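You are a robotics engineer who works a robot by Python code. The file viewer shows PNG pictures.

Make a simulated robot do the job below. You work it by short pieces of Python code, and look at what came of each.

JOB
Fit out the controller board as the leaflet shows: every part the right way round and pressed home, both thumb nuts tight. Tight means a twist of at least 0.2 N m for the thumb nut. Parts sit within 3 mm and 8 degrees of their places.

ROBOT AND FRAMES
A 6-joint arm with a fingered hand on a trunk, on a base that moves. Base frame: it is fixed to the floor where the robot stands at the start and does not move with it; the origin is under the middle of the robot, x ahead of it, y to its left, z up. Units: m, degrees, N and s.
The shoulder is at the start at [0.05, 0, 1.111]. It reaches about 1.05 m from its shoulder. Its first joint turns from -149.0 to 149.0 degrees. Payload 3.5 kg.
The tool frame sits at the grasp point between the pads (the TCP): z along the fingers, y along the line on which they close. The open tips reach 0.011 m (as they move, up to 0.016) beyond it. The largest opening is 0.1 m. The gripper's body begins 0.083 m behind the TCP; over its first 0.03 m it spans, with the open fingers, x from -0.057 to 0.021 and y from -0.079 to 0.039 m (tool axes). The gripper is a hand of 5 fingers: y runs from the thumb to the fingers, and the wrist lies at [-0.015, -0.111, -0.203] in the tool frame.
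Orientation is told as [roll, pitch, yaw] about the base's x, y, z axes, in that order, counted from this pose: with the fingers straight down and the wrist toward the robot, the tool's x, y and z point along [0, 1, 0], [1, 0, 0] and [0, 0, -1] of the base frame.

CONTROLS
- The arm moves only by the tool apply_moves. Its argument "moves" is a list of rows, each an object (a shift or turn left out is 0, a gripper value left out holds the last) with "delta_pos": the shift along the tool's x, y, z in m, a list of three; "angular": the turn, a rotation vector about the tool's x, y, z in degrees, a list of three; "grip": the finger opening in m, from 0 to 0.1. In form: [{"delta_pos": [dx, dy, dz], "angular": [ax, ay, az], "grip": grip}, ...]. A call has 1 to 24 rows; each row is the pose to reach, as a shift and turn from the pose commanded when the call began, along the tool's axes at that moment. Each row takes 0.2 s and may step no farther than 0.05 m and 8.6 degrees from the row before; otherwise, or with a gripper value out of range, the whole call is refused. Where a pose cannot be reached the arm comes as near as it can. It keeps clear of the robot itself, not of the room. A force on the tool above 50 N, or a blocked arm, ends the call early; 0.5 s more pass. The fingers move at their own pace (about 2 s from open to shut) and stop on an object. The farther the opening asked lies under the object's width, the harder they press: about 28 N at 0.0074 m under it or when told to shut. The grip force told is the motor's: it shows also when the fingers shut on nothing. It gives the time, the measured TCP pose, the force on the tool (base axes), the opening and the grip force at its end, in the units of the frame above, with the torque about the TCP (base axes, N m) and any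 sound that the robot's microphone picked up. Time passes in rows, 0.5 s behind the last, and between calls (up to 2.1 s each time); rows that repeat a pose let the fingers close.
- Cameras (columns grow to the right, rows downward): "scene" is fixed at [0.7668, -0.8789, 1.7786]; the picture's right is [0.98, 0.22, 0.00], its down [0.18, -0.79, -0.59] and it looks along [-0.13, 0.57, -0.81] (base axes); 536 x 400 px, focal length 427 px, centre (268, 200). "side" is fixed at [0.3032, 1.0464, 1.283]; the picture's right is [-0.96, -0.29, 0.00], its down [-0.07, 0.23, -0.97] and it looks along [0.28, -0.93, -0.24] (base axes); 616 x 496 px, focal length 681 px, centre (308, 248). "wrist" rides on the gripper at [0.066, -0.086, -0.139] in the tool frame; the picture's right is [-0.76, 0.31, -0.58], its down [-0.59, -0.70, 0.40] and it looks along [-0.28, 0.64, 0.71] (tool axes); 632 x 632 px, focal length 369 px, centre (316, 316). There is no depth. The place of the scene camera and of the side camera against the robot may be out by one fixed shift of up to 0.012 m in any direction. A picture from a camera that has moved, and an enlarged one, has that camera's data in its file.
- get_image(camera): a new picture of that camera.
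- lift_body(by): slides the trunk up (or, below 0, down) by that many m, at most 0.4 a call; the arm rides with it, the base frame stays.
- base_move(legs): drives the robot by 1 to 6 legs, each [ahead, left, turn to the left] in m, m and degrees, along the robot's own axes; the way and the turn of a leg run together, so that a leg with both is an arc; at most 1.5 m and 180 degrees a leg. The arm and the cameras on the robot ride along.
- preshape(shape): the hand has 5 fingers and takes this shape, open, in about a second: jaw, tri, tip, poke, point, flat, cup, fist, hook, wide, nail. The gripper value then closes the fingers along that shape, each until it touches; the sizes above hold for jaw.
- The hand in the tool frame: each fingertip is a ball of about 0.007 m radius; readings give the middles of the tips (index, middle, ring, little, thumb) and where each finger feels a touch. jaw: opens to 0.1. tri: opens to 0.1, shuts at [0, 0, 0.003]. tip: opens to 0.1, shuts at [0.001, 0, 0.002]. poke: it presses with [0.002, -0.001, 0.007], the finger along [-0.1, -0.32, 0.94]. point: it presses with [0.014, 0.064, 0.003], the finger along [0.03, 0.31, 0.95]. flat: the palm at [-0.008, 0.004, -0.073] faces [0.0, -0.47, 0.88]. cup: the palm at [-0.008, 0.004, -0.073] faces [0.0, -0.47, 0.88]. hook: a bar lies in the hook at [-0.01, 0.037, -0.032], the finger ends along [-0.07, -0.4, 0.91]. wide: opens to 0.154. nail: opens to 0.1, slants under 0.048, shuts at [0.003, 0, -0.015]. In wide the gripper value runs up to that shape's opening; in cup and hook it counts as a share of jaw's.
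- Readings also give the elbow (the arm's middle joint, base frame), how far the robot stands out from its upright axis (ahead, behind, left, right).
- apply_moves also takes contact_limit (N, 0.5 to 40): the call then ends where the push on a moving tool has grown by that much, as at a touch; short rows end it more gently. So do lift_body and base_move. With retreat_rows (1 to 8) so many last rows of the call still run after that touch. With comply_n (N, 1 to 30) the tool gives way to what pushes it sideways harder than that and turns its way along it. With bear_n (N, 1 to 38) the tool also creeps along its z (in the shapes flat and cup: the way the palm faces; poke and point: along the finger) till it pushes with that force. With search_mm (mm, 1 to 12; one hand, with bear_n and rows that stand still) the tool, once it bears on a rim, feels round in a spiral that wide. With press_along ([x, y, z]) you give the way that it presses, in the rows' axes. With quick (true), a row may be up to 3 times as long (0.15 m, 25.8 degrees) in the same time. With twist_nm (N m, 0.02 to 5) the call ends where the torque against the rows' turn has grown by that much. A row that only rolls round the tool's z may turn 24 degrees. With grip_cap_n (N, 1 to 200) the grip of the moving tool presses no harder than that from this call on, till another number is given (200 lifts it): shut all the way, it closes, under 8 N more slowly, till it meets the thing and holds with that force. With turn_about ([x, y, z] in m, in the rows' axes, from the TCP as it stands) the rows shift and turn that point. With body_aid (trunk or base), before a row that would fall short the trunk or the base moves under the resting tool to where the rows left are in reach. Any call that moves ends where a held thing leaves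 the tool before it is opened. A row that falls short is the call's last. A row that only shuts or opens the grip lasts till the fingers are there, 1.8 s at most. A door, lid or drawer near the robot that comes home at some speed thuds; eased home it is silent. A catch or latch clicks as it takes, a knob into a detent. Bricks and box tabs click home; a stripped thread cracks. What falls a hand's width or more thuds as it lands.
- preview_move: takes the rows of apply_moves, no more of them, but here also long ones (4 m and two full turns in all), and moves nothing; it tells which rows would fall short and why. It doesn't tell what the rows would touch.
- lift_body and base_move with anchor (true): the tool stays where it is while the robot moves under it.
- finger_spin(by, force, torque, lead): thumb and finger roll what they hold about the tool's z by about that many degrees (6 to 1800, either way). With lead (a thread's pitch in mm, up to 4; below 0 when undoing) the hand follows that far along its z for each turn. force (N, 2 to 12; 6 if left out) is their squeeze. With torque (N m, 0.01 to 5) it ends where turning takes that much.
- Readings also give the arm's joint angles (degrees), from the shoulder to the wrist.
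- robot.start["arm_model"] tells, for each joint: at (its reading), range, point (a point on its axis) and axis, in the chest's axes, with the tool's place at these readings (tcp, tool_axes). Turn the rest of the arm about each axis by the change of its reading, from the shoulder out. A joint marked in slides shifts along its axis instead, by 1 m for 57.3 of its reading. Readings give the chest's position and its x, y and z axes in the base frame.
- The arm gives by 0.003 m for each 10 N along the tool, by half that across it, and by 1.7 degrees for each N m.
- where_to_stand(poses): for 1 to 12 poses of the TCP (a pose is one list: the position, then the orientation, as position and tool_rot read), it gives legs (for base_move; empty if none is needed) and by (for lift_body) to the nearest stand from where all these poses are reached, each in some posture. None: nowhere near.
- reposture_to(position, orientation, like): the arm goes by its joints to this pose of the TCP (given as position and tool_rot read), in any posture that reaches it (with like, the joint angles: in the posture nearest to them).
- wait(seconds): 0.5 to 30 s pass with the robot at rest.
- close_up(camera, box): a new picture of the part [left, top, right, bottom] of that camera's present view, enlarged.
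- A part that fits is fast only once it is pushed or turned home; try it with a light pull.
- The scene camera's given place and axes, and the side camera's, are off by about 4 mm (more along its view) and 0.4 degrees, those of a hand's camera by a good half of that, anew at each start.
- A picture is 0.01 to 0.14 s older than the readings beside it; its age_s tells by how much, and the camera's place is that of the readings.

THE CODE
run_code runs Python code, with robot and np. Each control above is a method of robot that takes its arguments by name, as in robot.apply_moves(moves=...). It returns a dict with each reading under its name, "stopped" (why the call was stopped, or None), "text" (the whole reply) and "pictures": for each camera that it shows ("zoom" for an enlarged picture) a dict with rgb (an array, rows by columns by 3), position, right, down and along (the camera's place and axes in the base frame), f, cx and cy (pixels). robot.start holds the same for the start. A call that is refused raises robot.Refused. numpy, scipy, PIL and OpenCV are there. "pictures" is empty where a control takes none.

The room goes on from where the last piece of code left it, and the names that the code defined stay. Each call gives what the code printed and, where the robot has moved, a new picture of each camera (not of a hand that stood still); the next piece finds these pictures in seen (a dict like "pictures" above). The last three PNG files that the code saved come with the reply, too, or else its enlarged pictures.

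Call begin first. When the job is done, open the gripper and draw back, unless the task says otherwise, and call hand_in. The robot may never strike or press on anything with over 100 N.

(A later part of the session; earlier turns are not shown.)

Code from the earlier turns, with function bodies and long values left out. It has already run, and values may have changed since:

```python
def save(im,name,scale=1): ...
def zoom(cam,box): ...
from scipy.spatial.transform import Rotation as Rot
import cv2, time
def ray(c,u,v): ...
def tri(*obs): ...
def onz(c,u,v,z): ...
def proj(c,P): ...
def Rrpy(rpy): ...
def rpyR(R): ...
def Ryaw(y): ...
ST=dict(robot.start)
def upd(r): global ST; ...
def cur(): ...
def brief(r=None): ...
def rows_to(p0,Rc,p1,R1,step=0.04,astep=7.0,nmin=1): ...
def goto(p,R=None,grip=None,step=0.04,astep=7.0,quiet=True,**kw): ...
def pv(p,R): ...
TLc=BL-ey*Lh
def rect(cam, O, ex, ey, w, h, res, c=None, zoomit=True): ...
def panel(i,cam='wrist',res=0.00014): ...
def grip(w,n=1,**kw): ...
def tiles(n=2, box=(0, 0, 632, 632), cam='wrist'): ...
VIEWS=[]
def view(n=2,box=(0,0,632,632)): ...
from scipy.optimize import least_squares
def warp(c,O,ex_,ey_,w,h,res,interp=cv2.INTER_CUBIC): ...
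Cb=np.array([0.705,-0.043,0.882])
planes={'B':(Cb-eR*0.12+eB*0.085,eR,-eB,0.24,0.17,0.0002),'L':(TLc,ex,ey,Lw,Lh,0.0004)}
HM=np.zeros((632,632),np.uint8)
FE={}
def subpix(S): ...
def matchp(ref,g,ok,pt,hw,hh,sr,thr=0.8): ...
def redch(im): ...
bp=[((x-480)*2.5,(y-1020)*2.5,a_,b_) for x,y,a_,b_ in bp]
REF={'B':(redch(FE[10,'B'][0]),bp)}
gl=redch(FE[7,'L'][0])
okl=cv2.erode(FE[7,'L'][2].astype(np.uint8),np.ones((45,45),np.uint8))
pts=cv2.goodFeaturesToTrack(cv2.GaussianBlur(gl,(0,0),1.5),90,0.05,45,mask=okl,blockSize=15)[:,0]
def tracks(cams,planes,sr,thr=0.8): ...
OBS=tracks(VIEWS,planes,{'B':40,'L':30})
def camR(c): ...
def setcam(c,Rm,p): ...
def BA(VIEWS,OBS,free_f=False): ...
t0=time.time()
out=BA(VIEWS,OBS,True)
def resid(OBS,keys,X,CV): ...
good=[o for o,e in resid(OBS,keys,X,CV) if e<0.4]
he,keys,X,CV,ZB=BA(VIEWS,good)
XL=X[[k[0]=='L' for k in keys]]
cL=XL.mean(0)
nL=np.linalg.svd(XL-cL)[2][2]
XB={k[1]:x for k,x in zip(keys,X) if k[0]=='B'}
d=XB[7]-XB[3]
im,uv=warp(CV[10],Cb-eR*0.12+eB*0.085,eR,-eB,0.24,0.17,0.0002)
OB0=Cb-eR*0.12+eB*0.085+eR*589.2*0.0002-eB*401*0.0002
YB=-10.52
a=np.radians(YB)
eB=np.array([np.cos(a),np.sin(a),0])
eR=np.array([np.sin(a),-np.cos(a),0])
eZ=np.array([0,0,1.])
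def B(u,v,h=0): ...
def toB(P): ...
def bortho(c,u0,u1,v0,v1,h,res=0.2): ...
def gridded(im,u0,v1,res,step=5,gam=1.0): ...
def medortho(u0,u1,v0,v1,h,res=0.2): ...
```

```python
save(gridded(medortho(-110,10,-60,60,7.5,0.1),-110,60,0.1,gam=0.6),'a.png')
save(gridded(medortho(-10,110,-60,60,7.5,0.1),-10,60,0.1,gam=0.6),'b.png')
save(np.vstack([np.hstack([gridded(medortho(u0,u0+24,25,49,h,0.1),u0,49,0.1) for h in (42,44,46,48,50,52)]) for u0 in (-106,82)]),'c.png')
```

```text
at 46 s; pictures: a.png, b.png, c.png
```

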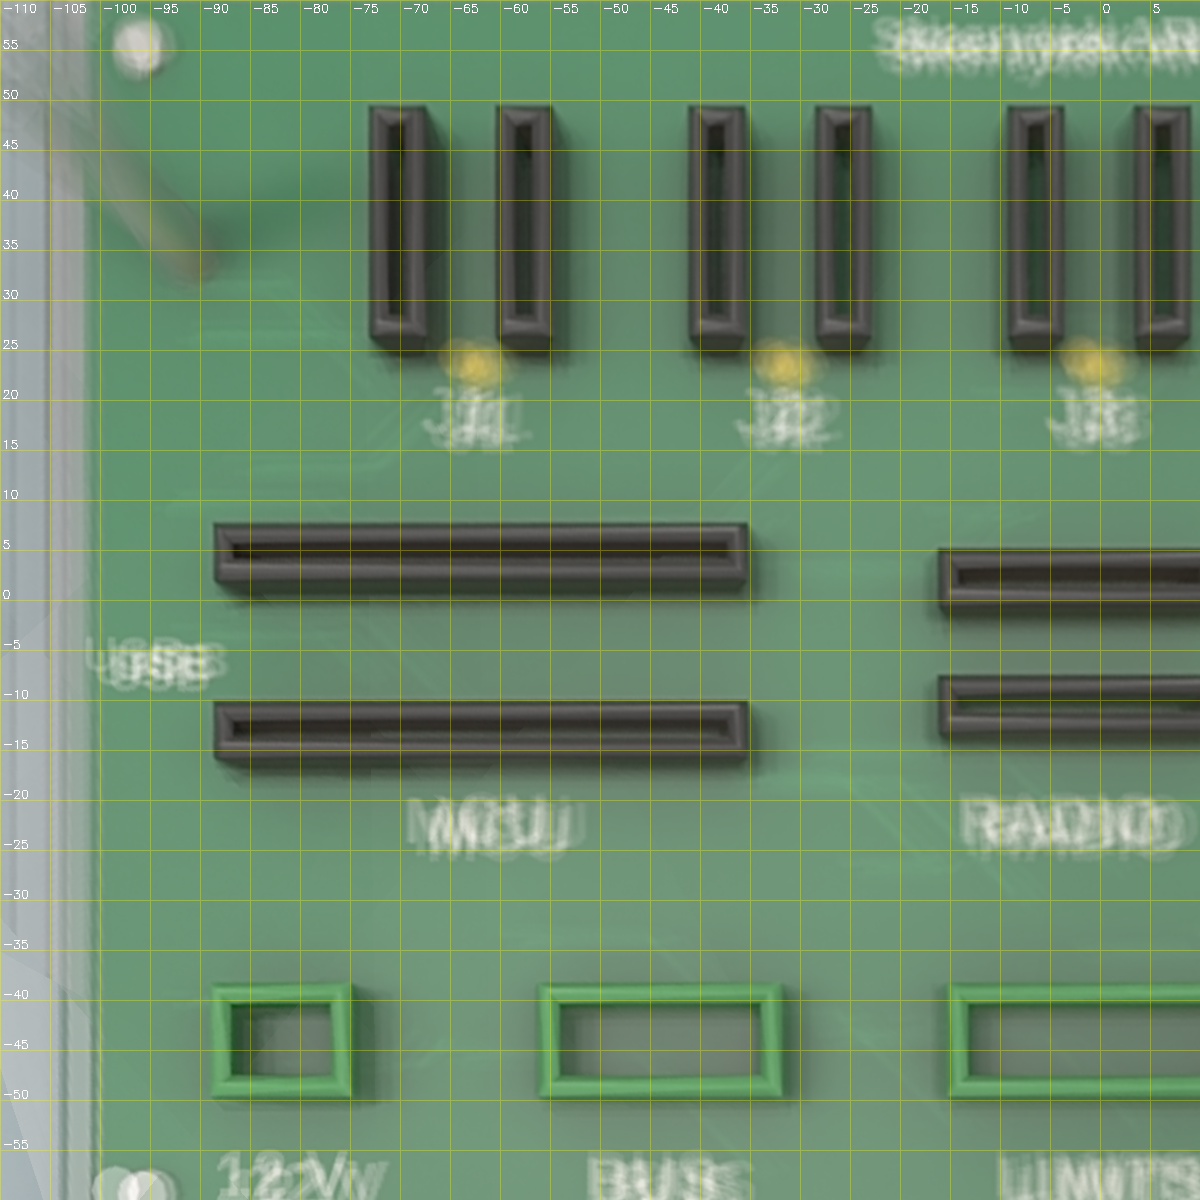

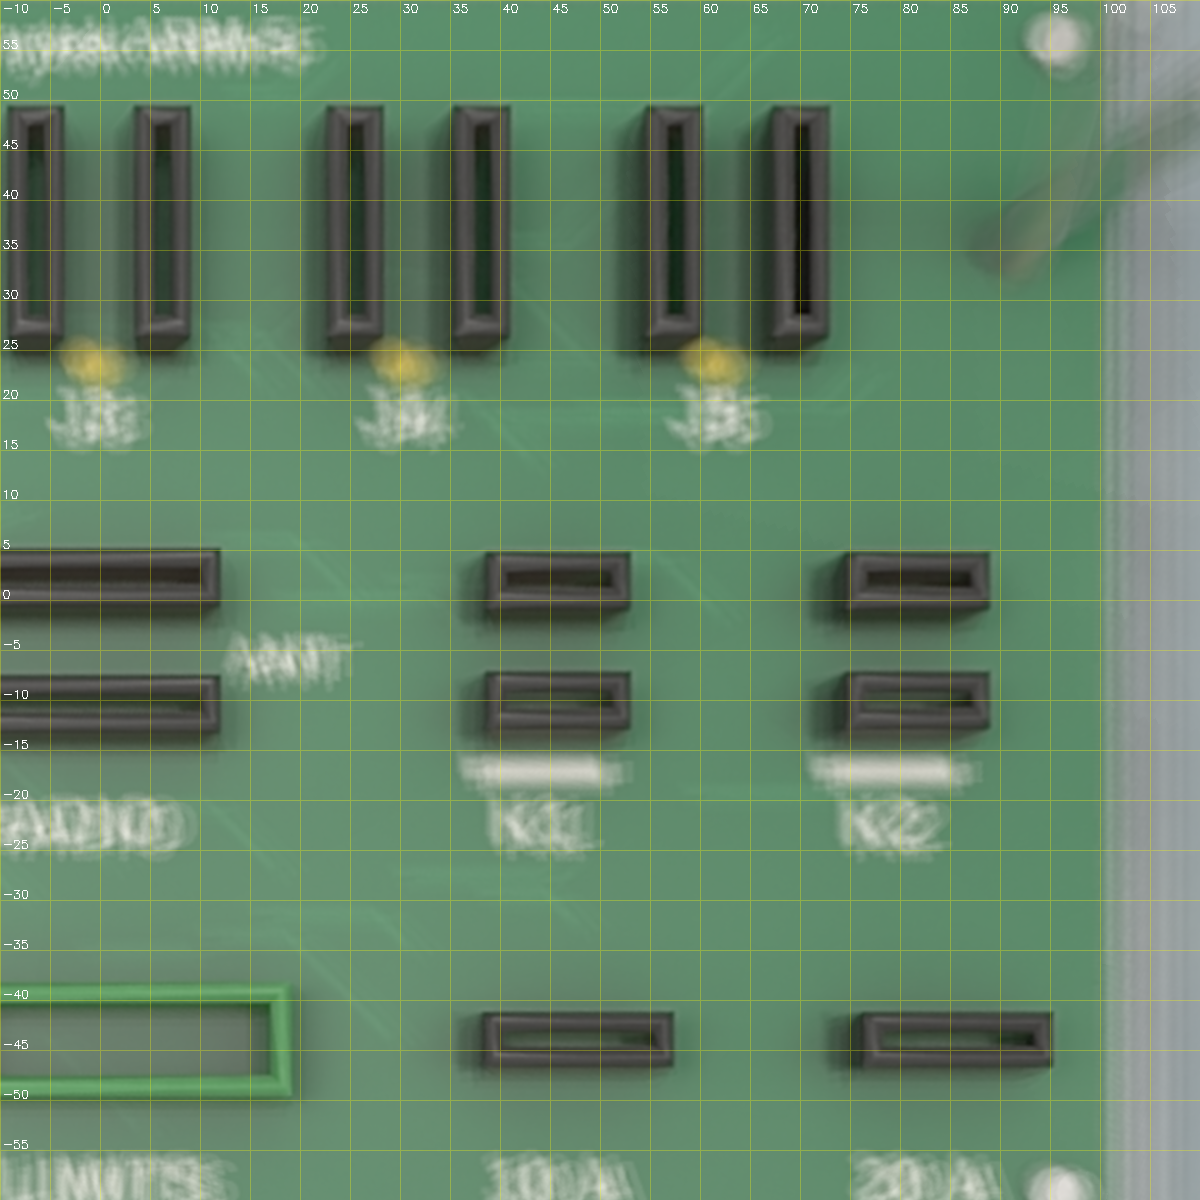

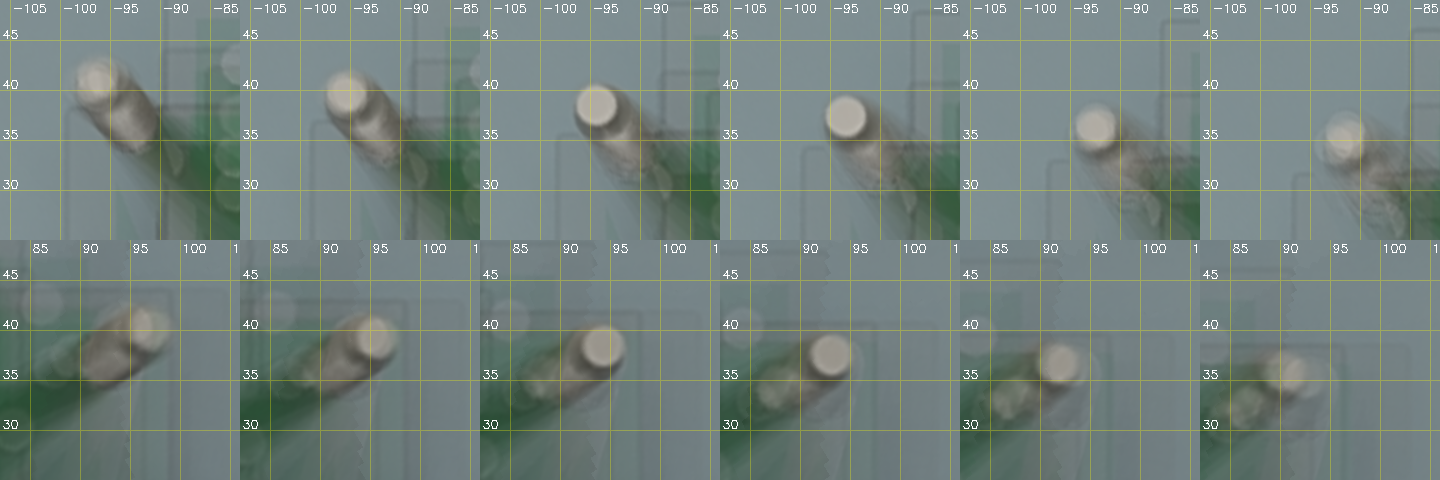

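```python
SC=0.9985
SOCK=dict(J1=(-64,38),J2=(-32,38),J3=(0,38),J4=(32,38),J5=(64,38),MCU=(-62,-4),RADIO=(-2,-4),K1=(46,-4),K2=(82,-4),T2=(-82,-44),T4=(-44,-44),T6=(2,-44),F10=(48,-44),F20=(86,-44),S1=(-94,38),S2=(94,38))
SOCK={k:np.array(v)*SC for k,v in SOCK.items()}
RH=Rot.from_rotvec(he[:3]).as_matrix();TH=he[3:].copy()
def fix(c):
    if c.get('fixed'): return c
    Rm=camR(c);d=setcam(c,Rm@RH,c['position']+Rm@TH);d['fixed']=True;return d
# camera in tool frame
_l=[(Rrpy(c['st']['tool_rot']).T@camR(fix(c)),Rrpy(c['st']['tool_rot']).T@(fix(c)['position']-np.array(c['st']['position']))) for c in VIEWS]
RTC=Rot.from_matrix([a for a,b in _l]).mean().as_matrix();PTC=np.mean([b for a,b in _l],0);print(RTC,PTC,np.std([b for a,b in _l],0))
def toolpose(c):
    R=camR(c)@RTC.T;return c['position']-R@PTC,R
def toolcam(c): return setcam(c,RTC,PTC)
BREF=medortho(-120,120,-80,80,0,0.2).astype(np.uint8)
def b2px(u,v): return (u+120)/0.2-.5,(80-v)/0.2-.5
BP=[(-15,59.3,7,2.6),(-1,59.3,7,2.6),(13,59.3,8,2.6)]+[(u,21,4.5,3) for u in (-64,-32,0,32,64)]+[(-97,-4,5.6,2.8),(-62,-21,8,3.5),(-7,-21,6,3.5),(3,-21,6,3.5),(20,-4,5.6,2.8),(46,-19,8,5.5),(82,-19,8,5.5),(-82,-58,8,3.6),(-44,-58,8,3.6),(-3,-58,6,3.6),(7,-58,6,3.6),(48,-58,8,3.6),(86,-58,7.6,3.6)]
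im=BREF.copy()
for u,v,a_,b_ in BP:
    x,y=b2px(u,v);cv2.rectangle(im,(int(x-a_*5),int(y-b_*5)),(int(x+a_*5),int(y+b_*5)),(255,0,0),1)
save(im,'a.png')
def locate(c,sr=25,verbose=False,thr=0.85):
    c=fix(c);c0=c;ref=redch(BREF)
    p_t,R_t=toolpose(c0)
    for it in range(2):
        im,uv=bortho(c,-120,120,-80,80,0,0.2);H,W=c['rgb'].shape[:2]
        ok=(uv[...,0]>3)&(uv[...,0]<W-3)&(uv[...,1]>3)&(uv[...,1]<H-3);g=redch(im)
        P=[];U=[]
        for u,v,a_,b_ in BP:
            x,y=b2px(u,v);x=int(x);y=int(y)
            m=matchp(ref,g,ok,(x,y),int(a_*5),int(b_*5),sr if it==0 else 6,thr)
            if m:
                P.append(B((x+.5)*.2-120,80-(y+.5)*.2));U.append(proj(c,B((m[0]+.5)*.2-120,80-(m[1]+.5)*.2)))
        if len(P)<3:
            print('locate: few',len(P));c=dict(c);c['n']=len(P);return c
        P=np.array(P);U=np.array(U)
        def mk(x):
            Rn=Rot.from_rotvec(x[:3]).as_matrix();return setcam(c0,Rn@camR(c0),p_t+Rn@(c0['position']-p_t)+x[3:])
        sg=0.08*c['f']/737.
        def f(x): return np.concatenate([((proj(mk(x),P)-U)/sg).ravel(),x[:3]/np.radians(0.07),x[3:]/0.002])
        s=least_squares(f,np.zeros(6),x_scale=0.001,loss='soft_l1')
        s=least_squares(f,s.x,x_scale=0.001,loss='cauchy')
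        c=mk(s.x)
    e=np.linalg.norm(proj(c,P)-U,axis=1);c['n']=int((e<4*sg).sum());c['corr']=s.x
    if verbose or c['n']<4: print('locate n',c['n'],len(P),'res',np.median(e).round(3),'rot',np.degrees(s.x[:3]),'mm',s.x[3:]*1000)
    return c
pl=None
for d in [[0,0,0],[0,0,0],[0,0.002,0],[0,0.002,0],[0,-0.002,0],[0,-0.002,0],[0.002,0,0],[0.002,0,0],[-0.002,0,0],[-0.002,0,0],[0,0,0.002],[0,0,-0.002],[0.0005,0,0],[0.0005,0,0],[0.0005,0,0],[0,0.0005,0],[0,0.0005,0],[0,0.0005,0],[0,0,0]]:
    r=upd(robot.apply_moves(moves=[dict(delta_pos=d)]))
    c=locate(zoom('wrist',[0,200,340,540]));p,R=toolpose(c)
    if pl is not None: print(d,R.T@(p-pl)*1000,rpyR(R),c['n'],c['corr'][3:]*1000)
    pl=p
```

```text
[[-0.7579 -0.5886 -0.2812]
 [ 0.3077 -0.7027  0.6414]
 [-0.5752  0.3996  0.7138]] [ 0.0652 -0.0834 -0.1379] [0.0012 0.001  0.0007]
[0, 0, 0] [-0.0018 -0.0021 -0.0034] [ 0.2734 -0.0717 -9.9684] 18 [ 0.0424  0.8638 -0.9303]
[0, 0.002, 0] [ 0.1041  1.6768 -0.208 ] [ 0.2724 -0.0522 -9.9696] 16 [0.6752 0.1167 0.2971]
[0, 0.002, 0] [-0.4476  1.3448 -0.4546] [ 0.2709 -0.0454 -9.9765] 16 [-0.1815  0.5105  0.5615]
[0, -0.002, 0] [ 0.4544 -0.904  -0.1169] [ 0.2553 -0.0701 -9.97  ] 16 [ 1.8595 -0.3837 -0.0494]
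[0, -0.002, 0] [-0.246  -2.2347 -0.2805] [ 0.2564 -0.0788 -9.9743] 18 [0.8148 0.4855 0.4052]
[0.002, 0, 0] [ 1.3568 -0.3694 -0.2883] [ 0.2678 -0.0634 -9.9716] 17 [-0.2811 -0.7977  0.8242]
[0.002, 0, 0] [ 1.7511 -0.1768 -0.2061] [ 0.2623 -0.053  -9.9832] 17 [ 0.3074 -0.7997  0.5448]
[-0.002, 0, 0] [-0.5222 -0.1783  0.4532] [ 0.2636 -0.0536 -9.9646] 17 [0.0876 0.5315 0.3629]
[-0.002, 0, 0] [-1.7249  0.3406  0.2557] [ 0.2733 -0.0517 -9.9629] 18 [ 0.4842 -0.6588 -0.0996]
[0, 0, 0.002] [ 0.1259 -0.0722  1.4857] [ 0.2717 -0.0473 -9.971 ] 18 [0.406  0.133  0.2204]
[0, 0, -0.002] [-0.41    0.1379 -1.5735] [ 0.279  -0.0749 -9.9734] 18 [-0.415  -0.3045  0.257 ]
[0.0005, 0, 0] [-0.1549  0.2096 -0.1198] [ 0.2785 -0.0702 -9.9704] 18 [-0.1419 -0.2941  0.5731]
[0.0005, 0, 0] [ 0.1738 -0.411  -0.7493] [ 0.2773 -0.0589 -9.9747] 18 [ 0.4361  0.25   -0.6587]
[0.0005, 0, 0] [ 0.6078 -0.1615 -0.5774] [ 0.2765 -0.0555 -9.9747] 18 [ 1.5192 -0.1096  0.3891]
[0, 0.0005, 0] [0.2506 0.3824 0.3998] [ 0.2689 -0.0609 -9.9695] 18 [-1.3878  1.063   0.3186]
[0, 0.0005, 0] [-0.2342  0.619   0.2335] [ 0.2735 -0.0643 -9.9672] 17 [-1.3237  1.023  -0.1165]
[0, 0.0005, 0] [ 0.2641  0.3575 -0.164 ] [ 0.2775 -0.0622 -9.9719] 17 [-0.1309 -0.5475 -0.8146]
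[0, 0, 0] [ 0.3118  0.1008 -0.1242] [ 0.2695 -0.0628 -9.9723] 17 [ 0.0034 -0.2709 -0.6917]
at 54 s; pictures: scene, wrist, side, a.png
```

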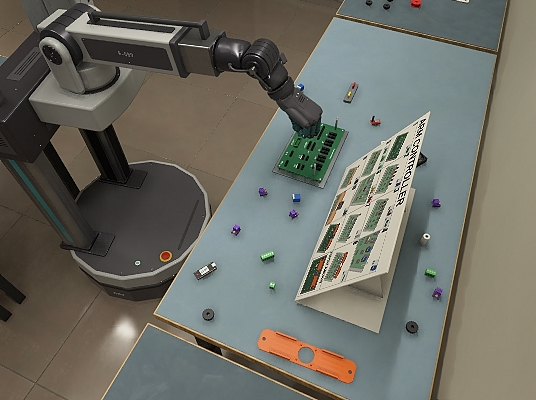

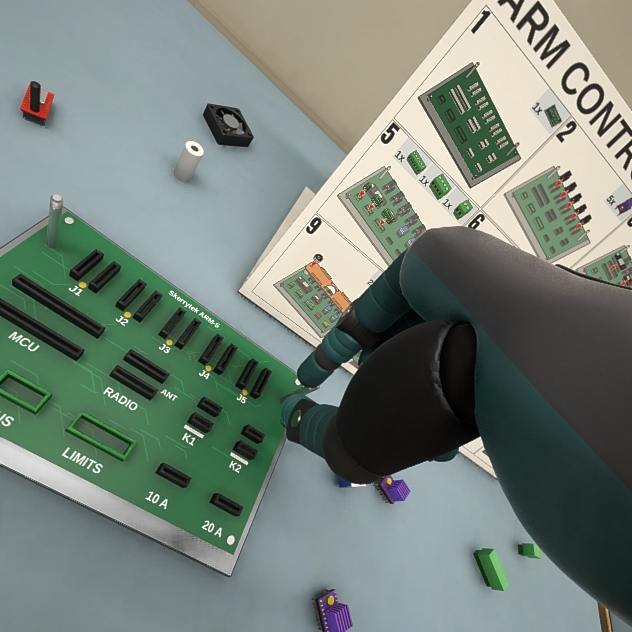

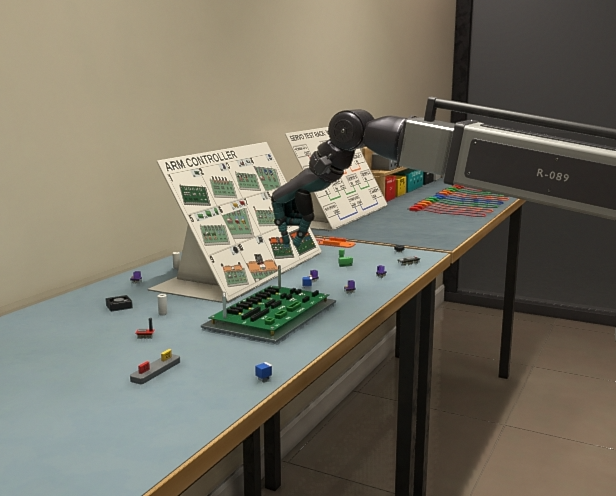

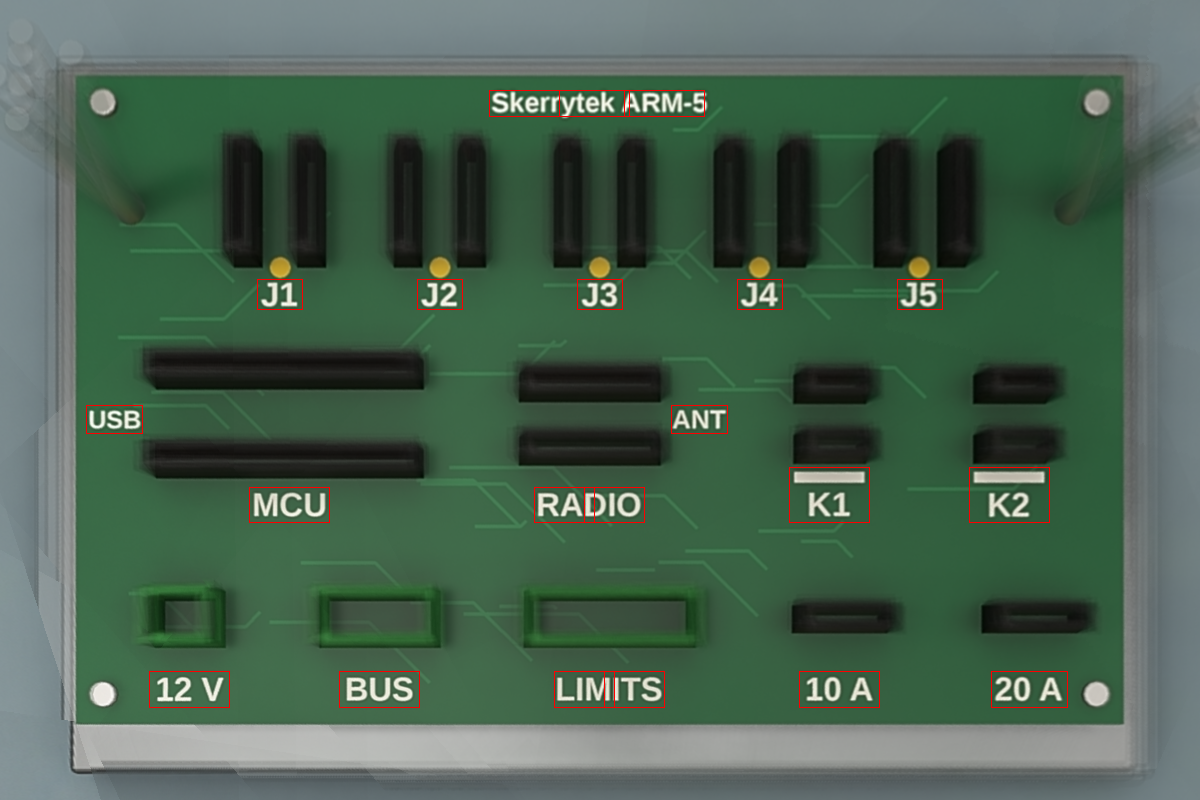

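```python
PTC=np.array([0.0654,-0.0833,-0.1382])
# leaflet reference
exL=np.cross(nL if nL[0]<0 else -nL,eZ);exL/=np.linalg.norm(exL);exL*=np.sign(-exL[1]);nLL=nL if nL[0]<0 else -nL;eyL=np.cross(exL,nLL);eyL*=np.sign(-eyL[2])
OL=TLc-nLL*((TLc-cL)@nLL)
S=[]
for c in CV:
    im,uv=warp(c,OL,exL,eyL,0.42,0.3,0.0004);ok=(uv[...,0]>4)&(uv[...,0]<1260)&(uv[...,1]>4)&(uv[...,1]<1260)
    ok&=cv2.remap(HM,uv[...,0]/2,uv[...,1]/2,cv2.INTER_NEAREST)==0
    im=im.astype(np.float32);im[~ok]=np.nan;S.append(im)
LREF=np.nan_to_num(np.nanmedian(S,0)).astype(np.uint8)
okl=np.zeros(LREF.shape[:2],np.uint8);okl[30:-30,30:-30]=1
LP=cv2.goodFeaturesToTrack(cv2.GaussianBlur(redch(LREF),(0,0),1.5),70,0.05,55,mask=okl,blockSize=15)[:,0].astype(int)
def locate(c,sr=25,verbose=False,thr=0.85,leaf=False,board=True):
    c=fix(c);c0=c;ref=redch(BREF)
    p_t,R_t=toolpose(c0);H,W=c['rgb'].shape[:2]
    for it in range(2):
        P=[];U=[]
        if board:
            im,uv=bortho(c,-120,120,-80,80,0,0.2)
            ok=(uv[...,0]>3)&(uv[...,0]<W-3)&(uv[...,1]>3)&(uv[...,1]<H-3);g=redch(im)
            for u,v,a_,b_ in BP:
                x,y=b2px(u,v);x=int(x);y=int(y)
                m=matchp(ref,g,ok,(x,y),int(a_*5),int(b_*5),sr if it==0 else 6,thr)
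                if m:
                    P.append(B((x+.5)*.2-120,80-(y+.5)*.2));U.append(proj(c,B((m[0]+.5)*.2-120,80-(m[1]+.5)*.2)))
        if leaf:
            im,uv=warp(c,OL,exL,eyL,0.42,0.3,0.0004)
            ok=(uv[...,0]>3)&(uv[...,0]<W-3)&(uv[...,1]>3)&(uv[...,1]<H-3);g=redch(im);rl=redch(LREF)
            for x,y in LP:
                m=matchp(rl,g,ok,(x,y),20,20,int(sr*.6) if it==0 else 4,thr)
                if m:
                    P.append(OL+(exL*(x+.5)+eyL*(y+.5))*.0004);U.append(proj(c,OL+(exL*(m[0]+.5)+eyL*(m[1]+.5))*.0004))
        if len(P)<3:
            print('locate: few',len(P));c=dict(c);c['n']=len(P);c['corr']=np.zeros(6);return c
        P=np.array(P);U=np.array(U)
        def mk(x):
            Rn=Rot.from_rotvec(x[:3]).as_matrix();return setcam(c0,Rn@camR(c0),p_t+Rn@(c0['position']-p_t)+x[3:])
        sg=0.08*max(1,c['f']/737.)
        def f(x): return np.concatenate([((proj(mk(x),P)-U)/sg).ravel(),x[:3]/np.radians(0.07),x[3:]/0.002])
        s=least_squares(f,np.zeros(6),x_scale=0.001,loss='soft_l1')
        s=least_squares(f,s.x,x_scale=0.001,loss='cauchy')
        c=mk(s.x)
    e=np.linalg.norm(proj(c,P)-U,axis=1);c['n']=int((e<4*sg).sum());c['corr']=s.x
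    if verbose or c['n']<4: print('locate n',c['n'],len(P),'res',np.median(e).round(3),'rot',np.degrees(s.x[:3]),'mm',s.x[3:]*1000)
    return c
def withpose(z,c):
    d=setcam(z,camR(c),c['position']);d['fixed']=True;return d
def zoomat(c,P,half=0.025,cam='wrist'):
    # enlarged picture round a point; c = full-frame camera (any scale), pose taken from c
    q=np.asarray(P)-c['position'];d=q@c['along'];f0={'wrist':368.75,'scene':426.9,'side':681.4}[cam];W,H={'wrist':(632,632),'scene':(536,400),'side':(616,496)}[cam]
    u=W/2+f0*(q@c['right'])/d;v=H/2+f0*(q@c['down'])/d;hw=max(W/12,half*f0/d);hh=hw*H/W
    u=np.clip(u,hw,W-hw);v=np.clip(v,hh,H-hh)
    return withpose(zoom(cam,[u-hw,v-hh,u+hw,v+hh]),c)
def look(leaf=True,verbose=True,board=True):
    return locate(robot.get_image(camera='wrist')['pictures']['wrist'],leaf=leaf,verbose=verbose,board=board,thr=0.8)
r=upd(robot.lift_body(by=0.09));brief()
PV={}
def survey(poses,pts):
    for p,o in poses:
        t=pv(p,Rrpy(o))
        if not t.startswith('every row'): print(p,o,t); continue
        r=goto(p,Rrpy(o))
        if r['stopped']: break
        c=look()
        for k,P in pts.items():
            u,v=proj(c,P)
            if 20<u<612 and 20<v<612 and not HM[int(v),int(u)]: PV.setdefault(k,[]).append(zoomat(c,P))
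pts=dict(d1=np.array([0.6045,-0.2146,0.876]),d2=np.array([0.6957,-0.2696,0.876]),r2=np.array([0.6941,-0.2181,0.876]))
goto([0.68,-0.2,1.0],Ryaw(-10))
survey([([0.69,-0.26,0.95],[0,0,-10]),([0.62,-0.25,0.95],[0,0,-60]),([0.60,-0.23,0.95],[0,0,-110]),([0.64,-0.24,0.95],[0,10,30]),([0.72,-0.22,0.95],[0,0,60])],pts)
print({k:len(v) for k,v in PV.items()})
for k,n in zip(pts,'abc'): save(np.hstack([z['rgb'] for z in PV[k]]),n+'.png',0.6)
```

```text
code19:11: RuntimeWarning: All-NaN slice encountered
  LREF=np.nan_to_num(np.nanmedian(S,0)).astype(np.uint8)
t 56.0 p [0.6908, -0.1, 1.0779] rot [0.4, -0.1, -10.0] F [0.0, 0.0, 0.4] T [0.01, -0.02, -0.01] w 0.0072 gf 0.1 stop None
locate n 22 22 res 0.033 rot [-0.0029 -0.0139 -0.0273] mm [ 0.0077  0.0339 -0.4724]
locate n 20 20 res 0.023 rot [-0.0409  0.1119  0.2511] mm [-0.4651  1.6086  0.1858]
locate: few 1
locate n 31 31 res 0.031 rot [-0.1159 -0.0768 -0.515 ] mm [-0.1772  1.2988  0.6891]
locate n 15 15 res 0.021 rot [-0.0045  0.0491  0.0298] mm [-0.5525  0.4423  0.7109]
{'d1': 4, 'd2': 4, 'r2': 5}
at 69 s; pictures: scene, wrist, side, a.png, b.png, c.png
```

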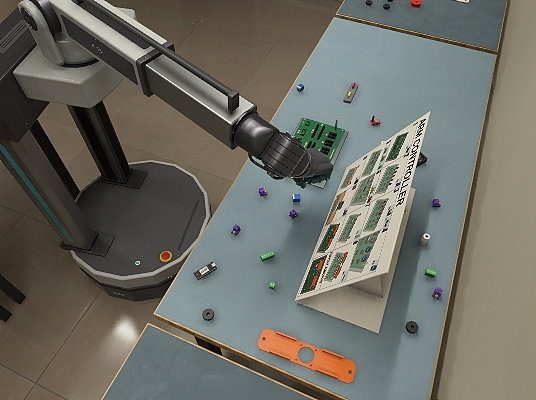

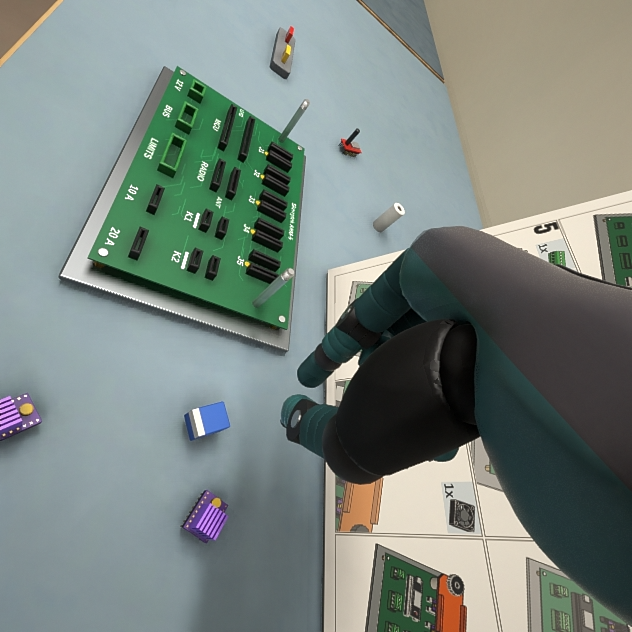

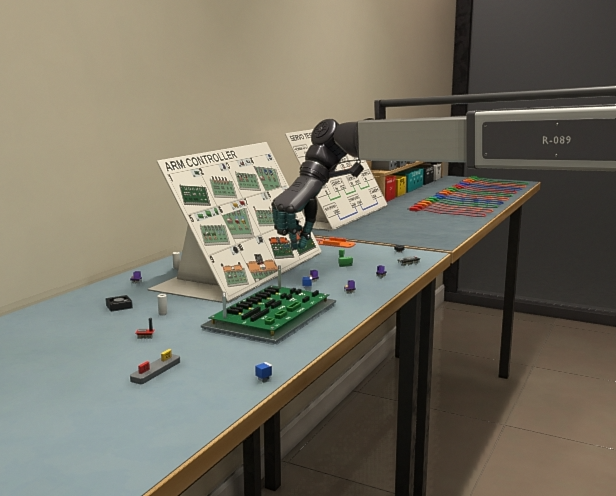

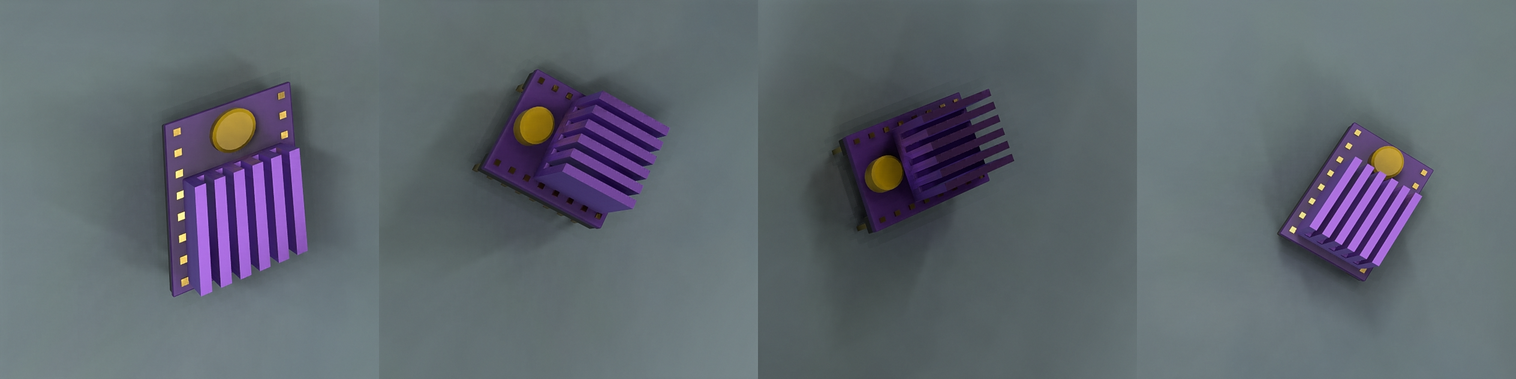

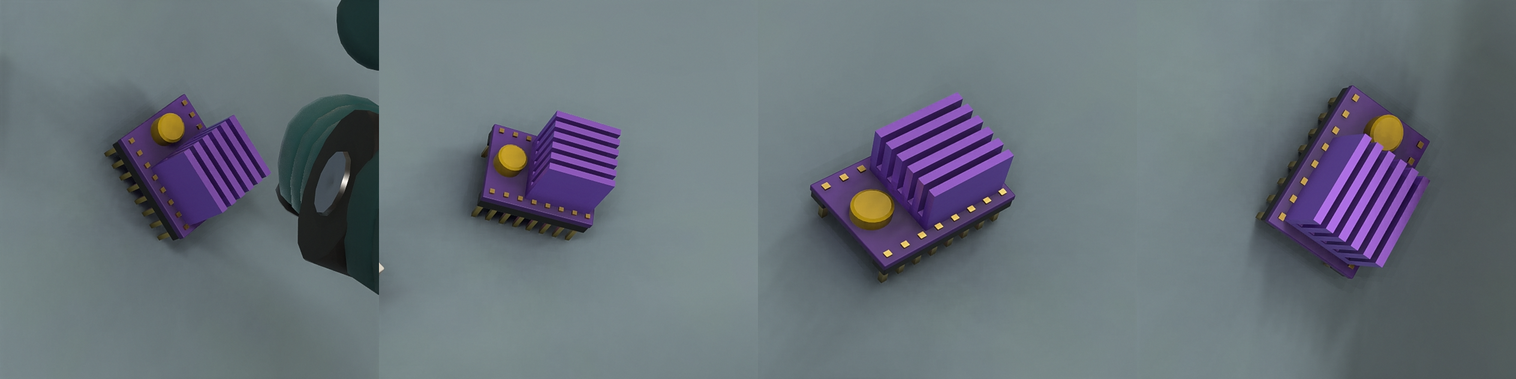

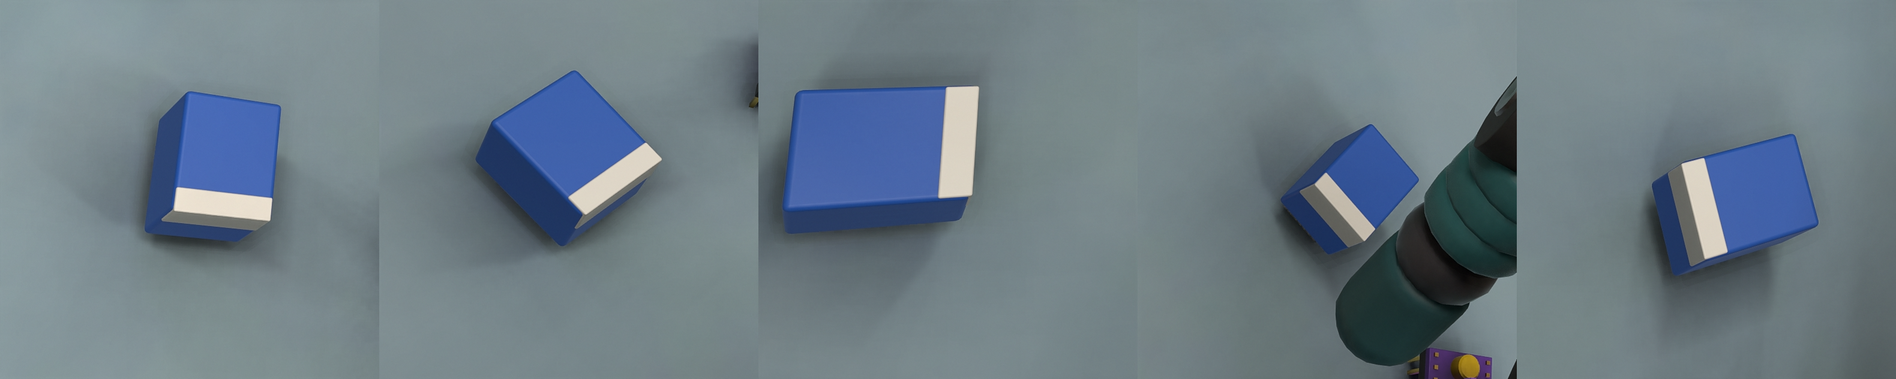

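```python
def ticks(im,step=50):
    im=np.ascontiguousarray(im).copy();H,W=im.shape[:2]
    for x in range(0,W,step):
        cv2.line(im,(x,0),(x,6),(255,255,0),1)
        if x%100==0: cv2.putText(im,str(x),(x+2,18),0,0.4,(255,255,0),1)
    for y in range(0,H,step):
        cv2.line(im,(0,y),(6,y),(255,255,0),1)
        if y%100==0: cv2.putText(im,str(y),(8,y+4),0,0.4,(255,255,0),1)
    return im
def crop(c,x0,y0,x1,y1,s):
    d=dict(c);d['rgb']=cv2.resize(c['rgb'][y0:y1,x0:x1],None,fx=s,fy=s,interpolation=cv2.INTER_CUBIC);d['f']=c['f']*s;d['cx']=(c['cx']-x0)*s;d['cy']=(c['cy']-y0)*s;return d
def gam(im,g=0.7): return (255*(im/255.)**g).astype(np.uint8)
cA=crop(PV['d2'][0],130,110,480,460,2);cB_=crop(PV['d2'][1],110,110,460,460,2);cC=crop(PV['d2'][3],150,120,500,470,2)
save(np.hstack([ticks(gam(c['rgb'])) for c in (cA,cB_)]),'a.png');save(ticks(gam(cC['rgb'])),'b.png')
```

```text
at 69 s; pictures: a.png, b.png
```

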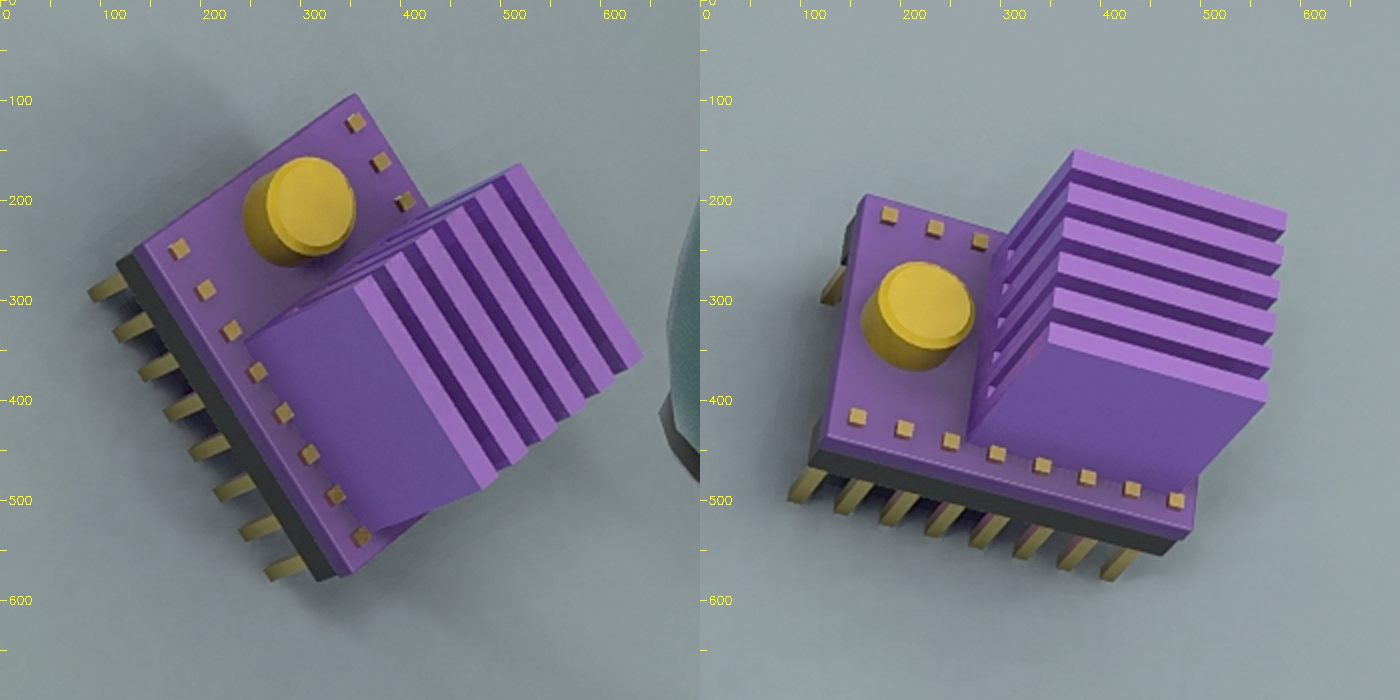

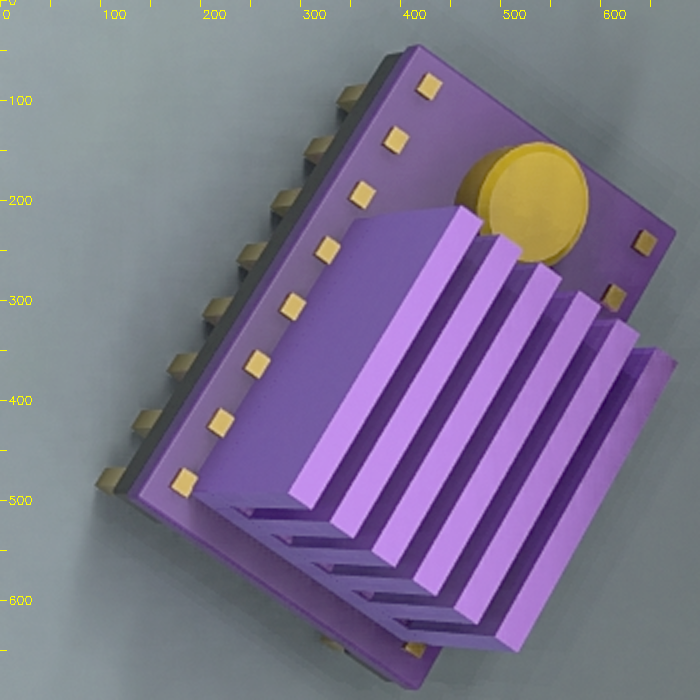

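```python
K=dict(pFR=[(179,249),(157,417),(429,86)],pBR=[(362,536),(476,501),(184,483)],pFL=[(356,122),(189,215),(645,242)],
hFR=[(353,286),(347,341),(460,205)],hBR=[(482,490),(565,403),(288,494)],hFL=[(520,162),(373,149),(678,363)],hBL=[(644,356),(587,213),(517,652)],
cFR=[(145,246),(127,435),(418,45)],cBR=[(350,573),(492,531),(138,494)],cFL=[(355,94),(166,194),(676,233)],trim=[(312,203),(226,303),(540,203)],
tipF=[(91,297),(94,500),None],tipB=[(267,577),(406,579),None],hbase=[(244,340),(267,440),(356,220)],hdr=[(115,264),(108,462),None])
Q={}
for k,o in K.items():
    p,e=tri(*[(c,)+uv for c,uv in zip((cA,cB_,cC),o) if uv]);Q[k]=p
ctr=(Q['pBR']+Q['pFL'])/2;vv=Q['pBR']-Q['pFR'];vv[2]=0;vv/=np.linalg.norm(vv);uu=np.cross(vv,eZ)
print(ctr,np.degrees(np.arctan2(vv[1],vv[0])))
for k,p in Q.items(): print(k,((p-ctr)@uu*1000).round(2),((p-ctr)@vv*1000).round(2),(p[2]*1000).round(2))
```

```text
[ 0.701  -0.2689  0.8727] -126.08170484482763
pFR 6.33 -8.85 872.66
pBR 6.33 8.85 872.64
pFL -6.33 -8.85 872.72
hFR 5.97 -3.03 885.07
hBR 5.9 9.0 884.87
hFL -6.07 -2.98 884.89
hBL -5.98 8.99 885.04
cFR 7.6 -10.05 872.16
cBR 7.71 10.05 872.22
cFL -7.66 -10.07 871.98
trim -0.02 -6.94 875.49
tipF 6.5 -8.82 861.93
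tipB 6.53 8.93 861.84
hbase 5.87 -2.92 872.43
hdr 7.39 -9.89 868.16
at 69 s; pictures: none, as the robot has not moved
```

```python
ZT=0.862
goto([0.70,-0.2,1.03],Ryaw(40));goto([0.66,0.2,1.05],Ryaw(23));upd(robot.wait(seconds=0.5))
HS={}
def sideview(name,w=0.16):
    p,R=cur();c=robot.get_image(camera='side')['pictures']['side']
    z=zoomat(c,p-R[:,2]*0.035,w/2,'side')
    im,uv=warp(z,p-R[:,1]*0.07-R[:,2]*0.085,R[:,1],R[:,2],0.14,0.11,0.00025)
    HS[name]=(gridded(im,-70,85,0.25,10,0.5),dict(ST),fix(zoom('wrist',[216,290,416,490])))
    print(name,ST['width'],ST['fingertips'])
grip(0.012,3);sideview('tip12');grip(0.022,3);sideview('tip22')
upd(robot.preshape(shape='tri'));grip(0.018,3);sideview('tri18')
upd(robot.preshape(shape='nail'));grip(0.012,3);sideview('nail12')
upd(robot.preshape(shape='poke'));sideview('poke')
upd(robot.preshape(shape='tip'));grip(0.0,3);sideview('tip0')
ks=list(HS);save(np.vstack([np.hstack([HS[k][0] for k in ks[:3]]),np.hstack([HS[k][0] for k in ks[3:]])]),'a.png')
save(np.vstack([np.hstack([gam(HS[k][2]['rgb']) for k in ks[:3]]),np.hstack([gam(HS[k][2]['rgb']) for k in ks[3:]])]),'b.png',0.6)
```

```text
goto err 0.005377731863899521
time_s: 73.2
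position: [0.6574, 0.1954, 1.051]
tool_rot: [0.1, 0.0, 23.1]
wrist_force: [0.7, -0.3, 0.0]
ft_torque: [0.02, 0.0, 0.01]
width: 0.0072
grasp_force: 0.0
shape: tip
fingertips: [[0.0003, 0.01, 0.0022], [-0.009, -0.0123, -0.0325], [-0.0245, -0.0171, -0.0414], [-0.0328, -0.0163, -0.0474], [-0.0005, -0.0098, 0.0028]]
joint angles: [-15.0, 95.7, 0.0, 3.0, 5.8, -59.0, -9.5]
elbow: [0.4647, 0.1115, 1.2422]
joints allow a turn about the tool's z of: [120.0, -110.0]
trunk travel left (down, up): [-0.696, 0.014]
robot x, y, heading: [-0.0031, 0.0028, -0.0]
stands out: [0.706, 0.315, 0.31, 0.31]
chest position: [-0.0005, -0.0005, 1.2008]
chest axes: [[1.0, 0.0, 0.0007], [0.0, 1.0, -0.001], [-0.0007, 0.001, 1.0]]
tip12 0.0108 [[0.0011, 0.0137, 0.0029], [-0.009, -0.0123, -0.0325], [-0.0245, -0.0171, -0.0414], [-0.0328, -0.0163, -0.0474], [-0.0002, -0.0134, 0.0027]]
tip22 0.0204 [[0.0002, 0.018, 0.0039], [-0.009, -0.0123, -0.0325], [-0.0245, -0.0171, -0.0414], [-0.0328, -0.0163, -0.0474], [-0.0005, -0.0195, 0.0028]]
tri18 0.0174 [[0.0089, 0.0156, 0.0036], [-0.0089, 0.0156, 0.0033], [-0.0245, -0.0171, -0.0414], [-0.0341, -0.0158, -0.049], [-0.0003, -0.0173, 0.0034]]
nail12 0.0108 [[0.0035, 0.0133, -0.0134], [-0.0092, -0.0117, -0.0327], [-0.0245, -0.0171, -0.0414], [-0.0331, -0.0161, -0.0489], [0.002, -0.0136, -0.0147]]
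poke 0.0 [[0.004, 0.0038, 0.0012], [-0.0089, -0.0075, -0.0251], [-0.025, -0.0147, -0.032], [-0.0376, -0.0132, -0.0425], [0.0106, -0.0007, -0.0363]]
tip0 0.0077 [[0.0006, 0.0133, 0.0033], [-0.009, -0.0108, -0.0322], [-0.0232, -0.0179, -0.0411], [-0.034, -0.0163, -0.0487], [0.0001, -0.0094, 0.0027]]
at 92 s; pictures: scene, wrist, side, a.png, b.png
```

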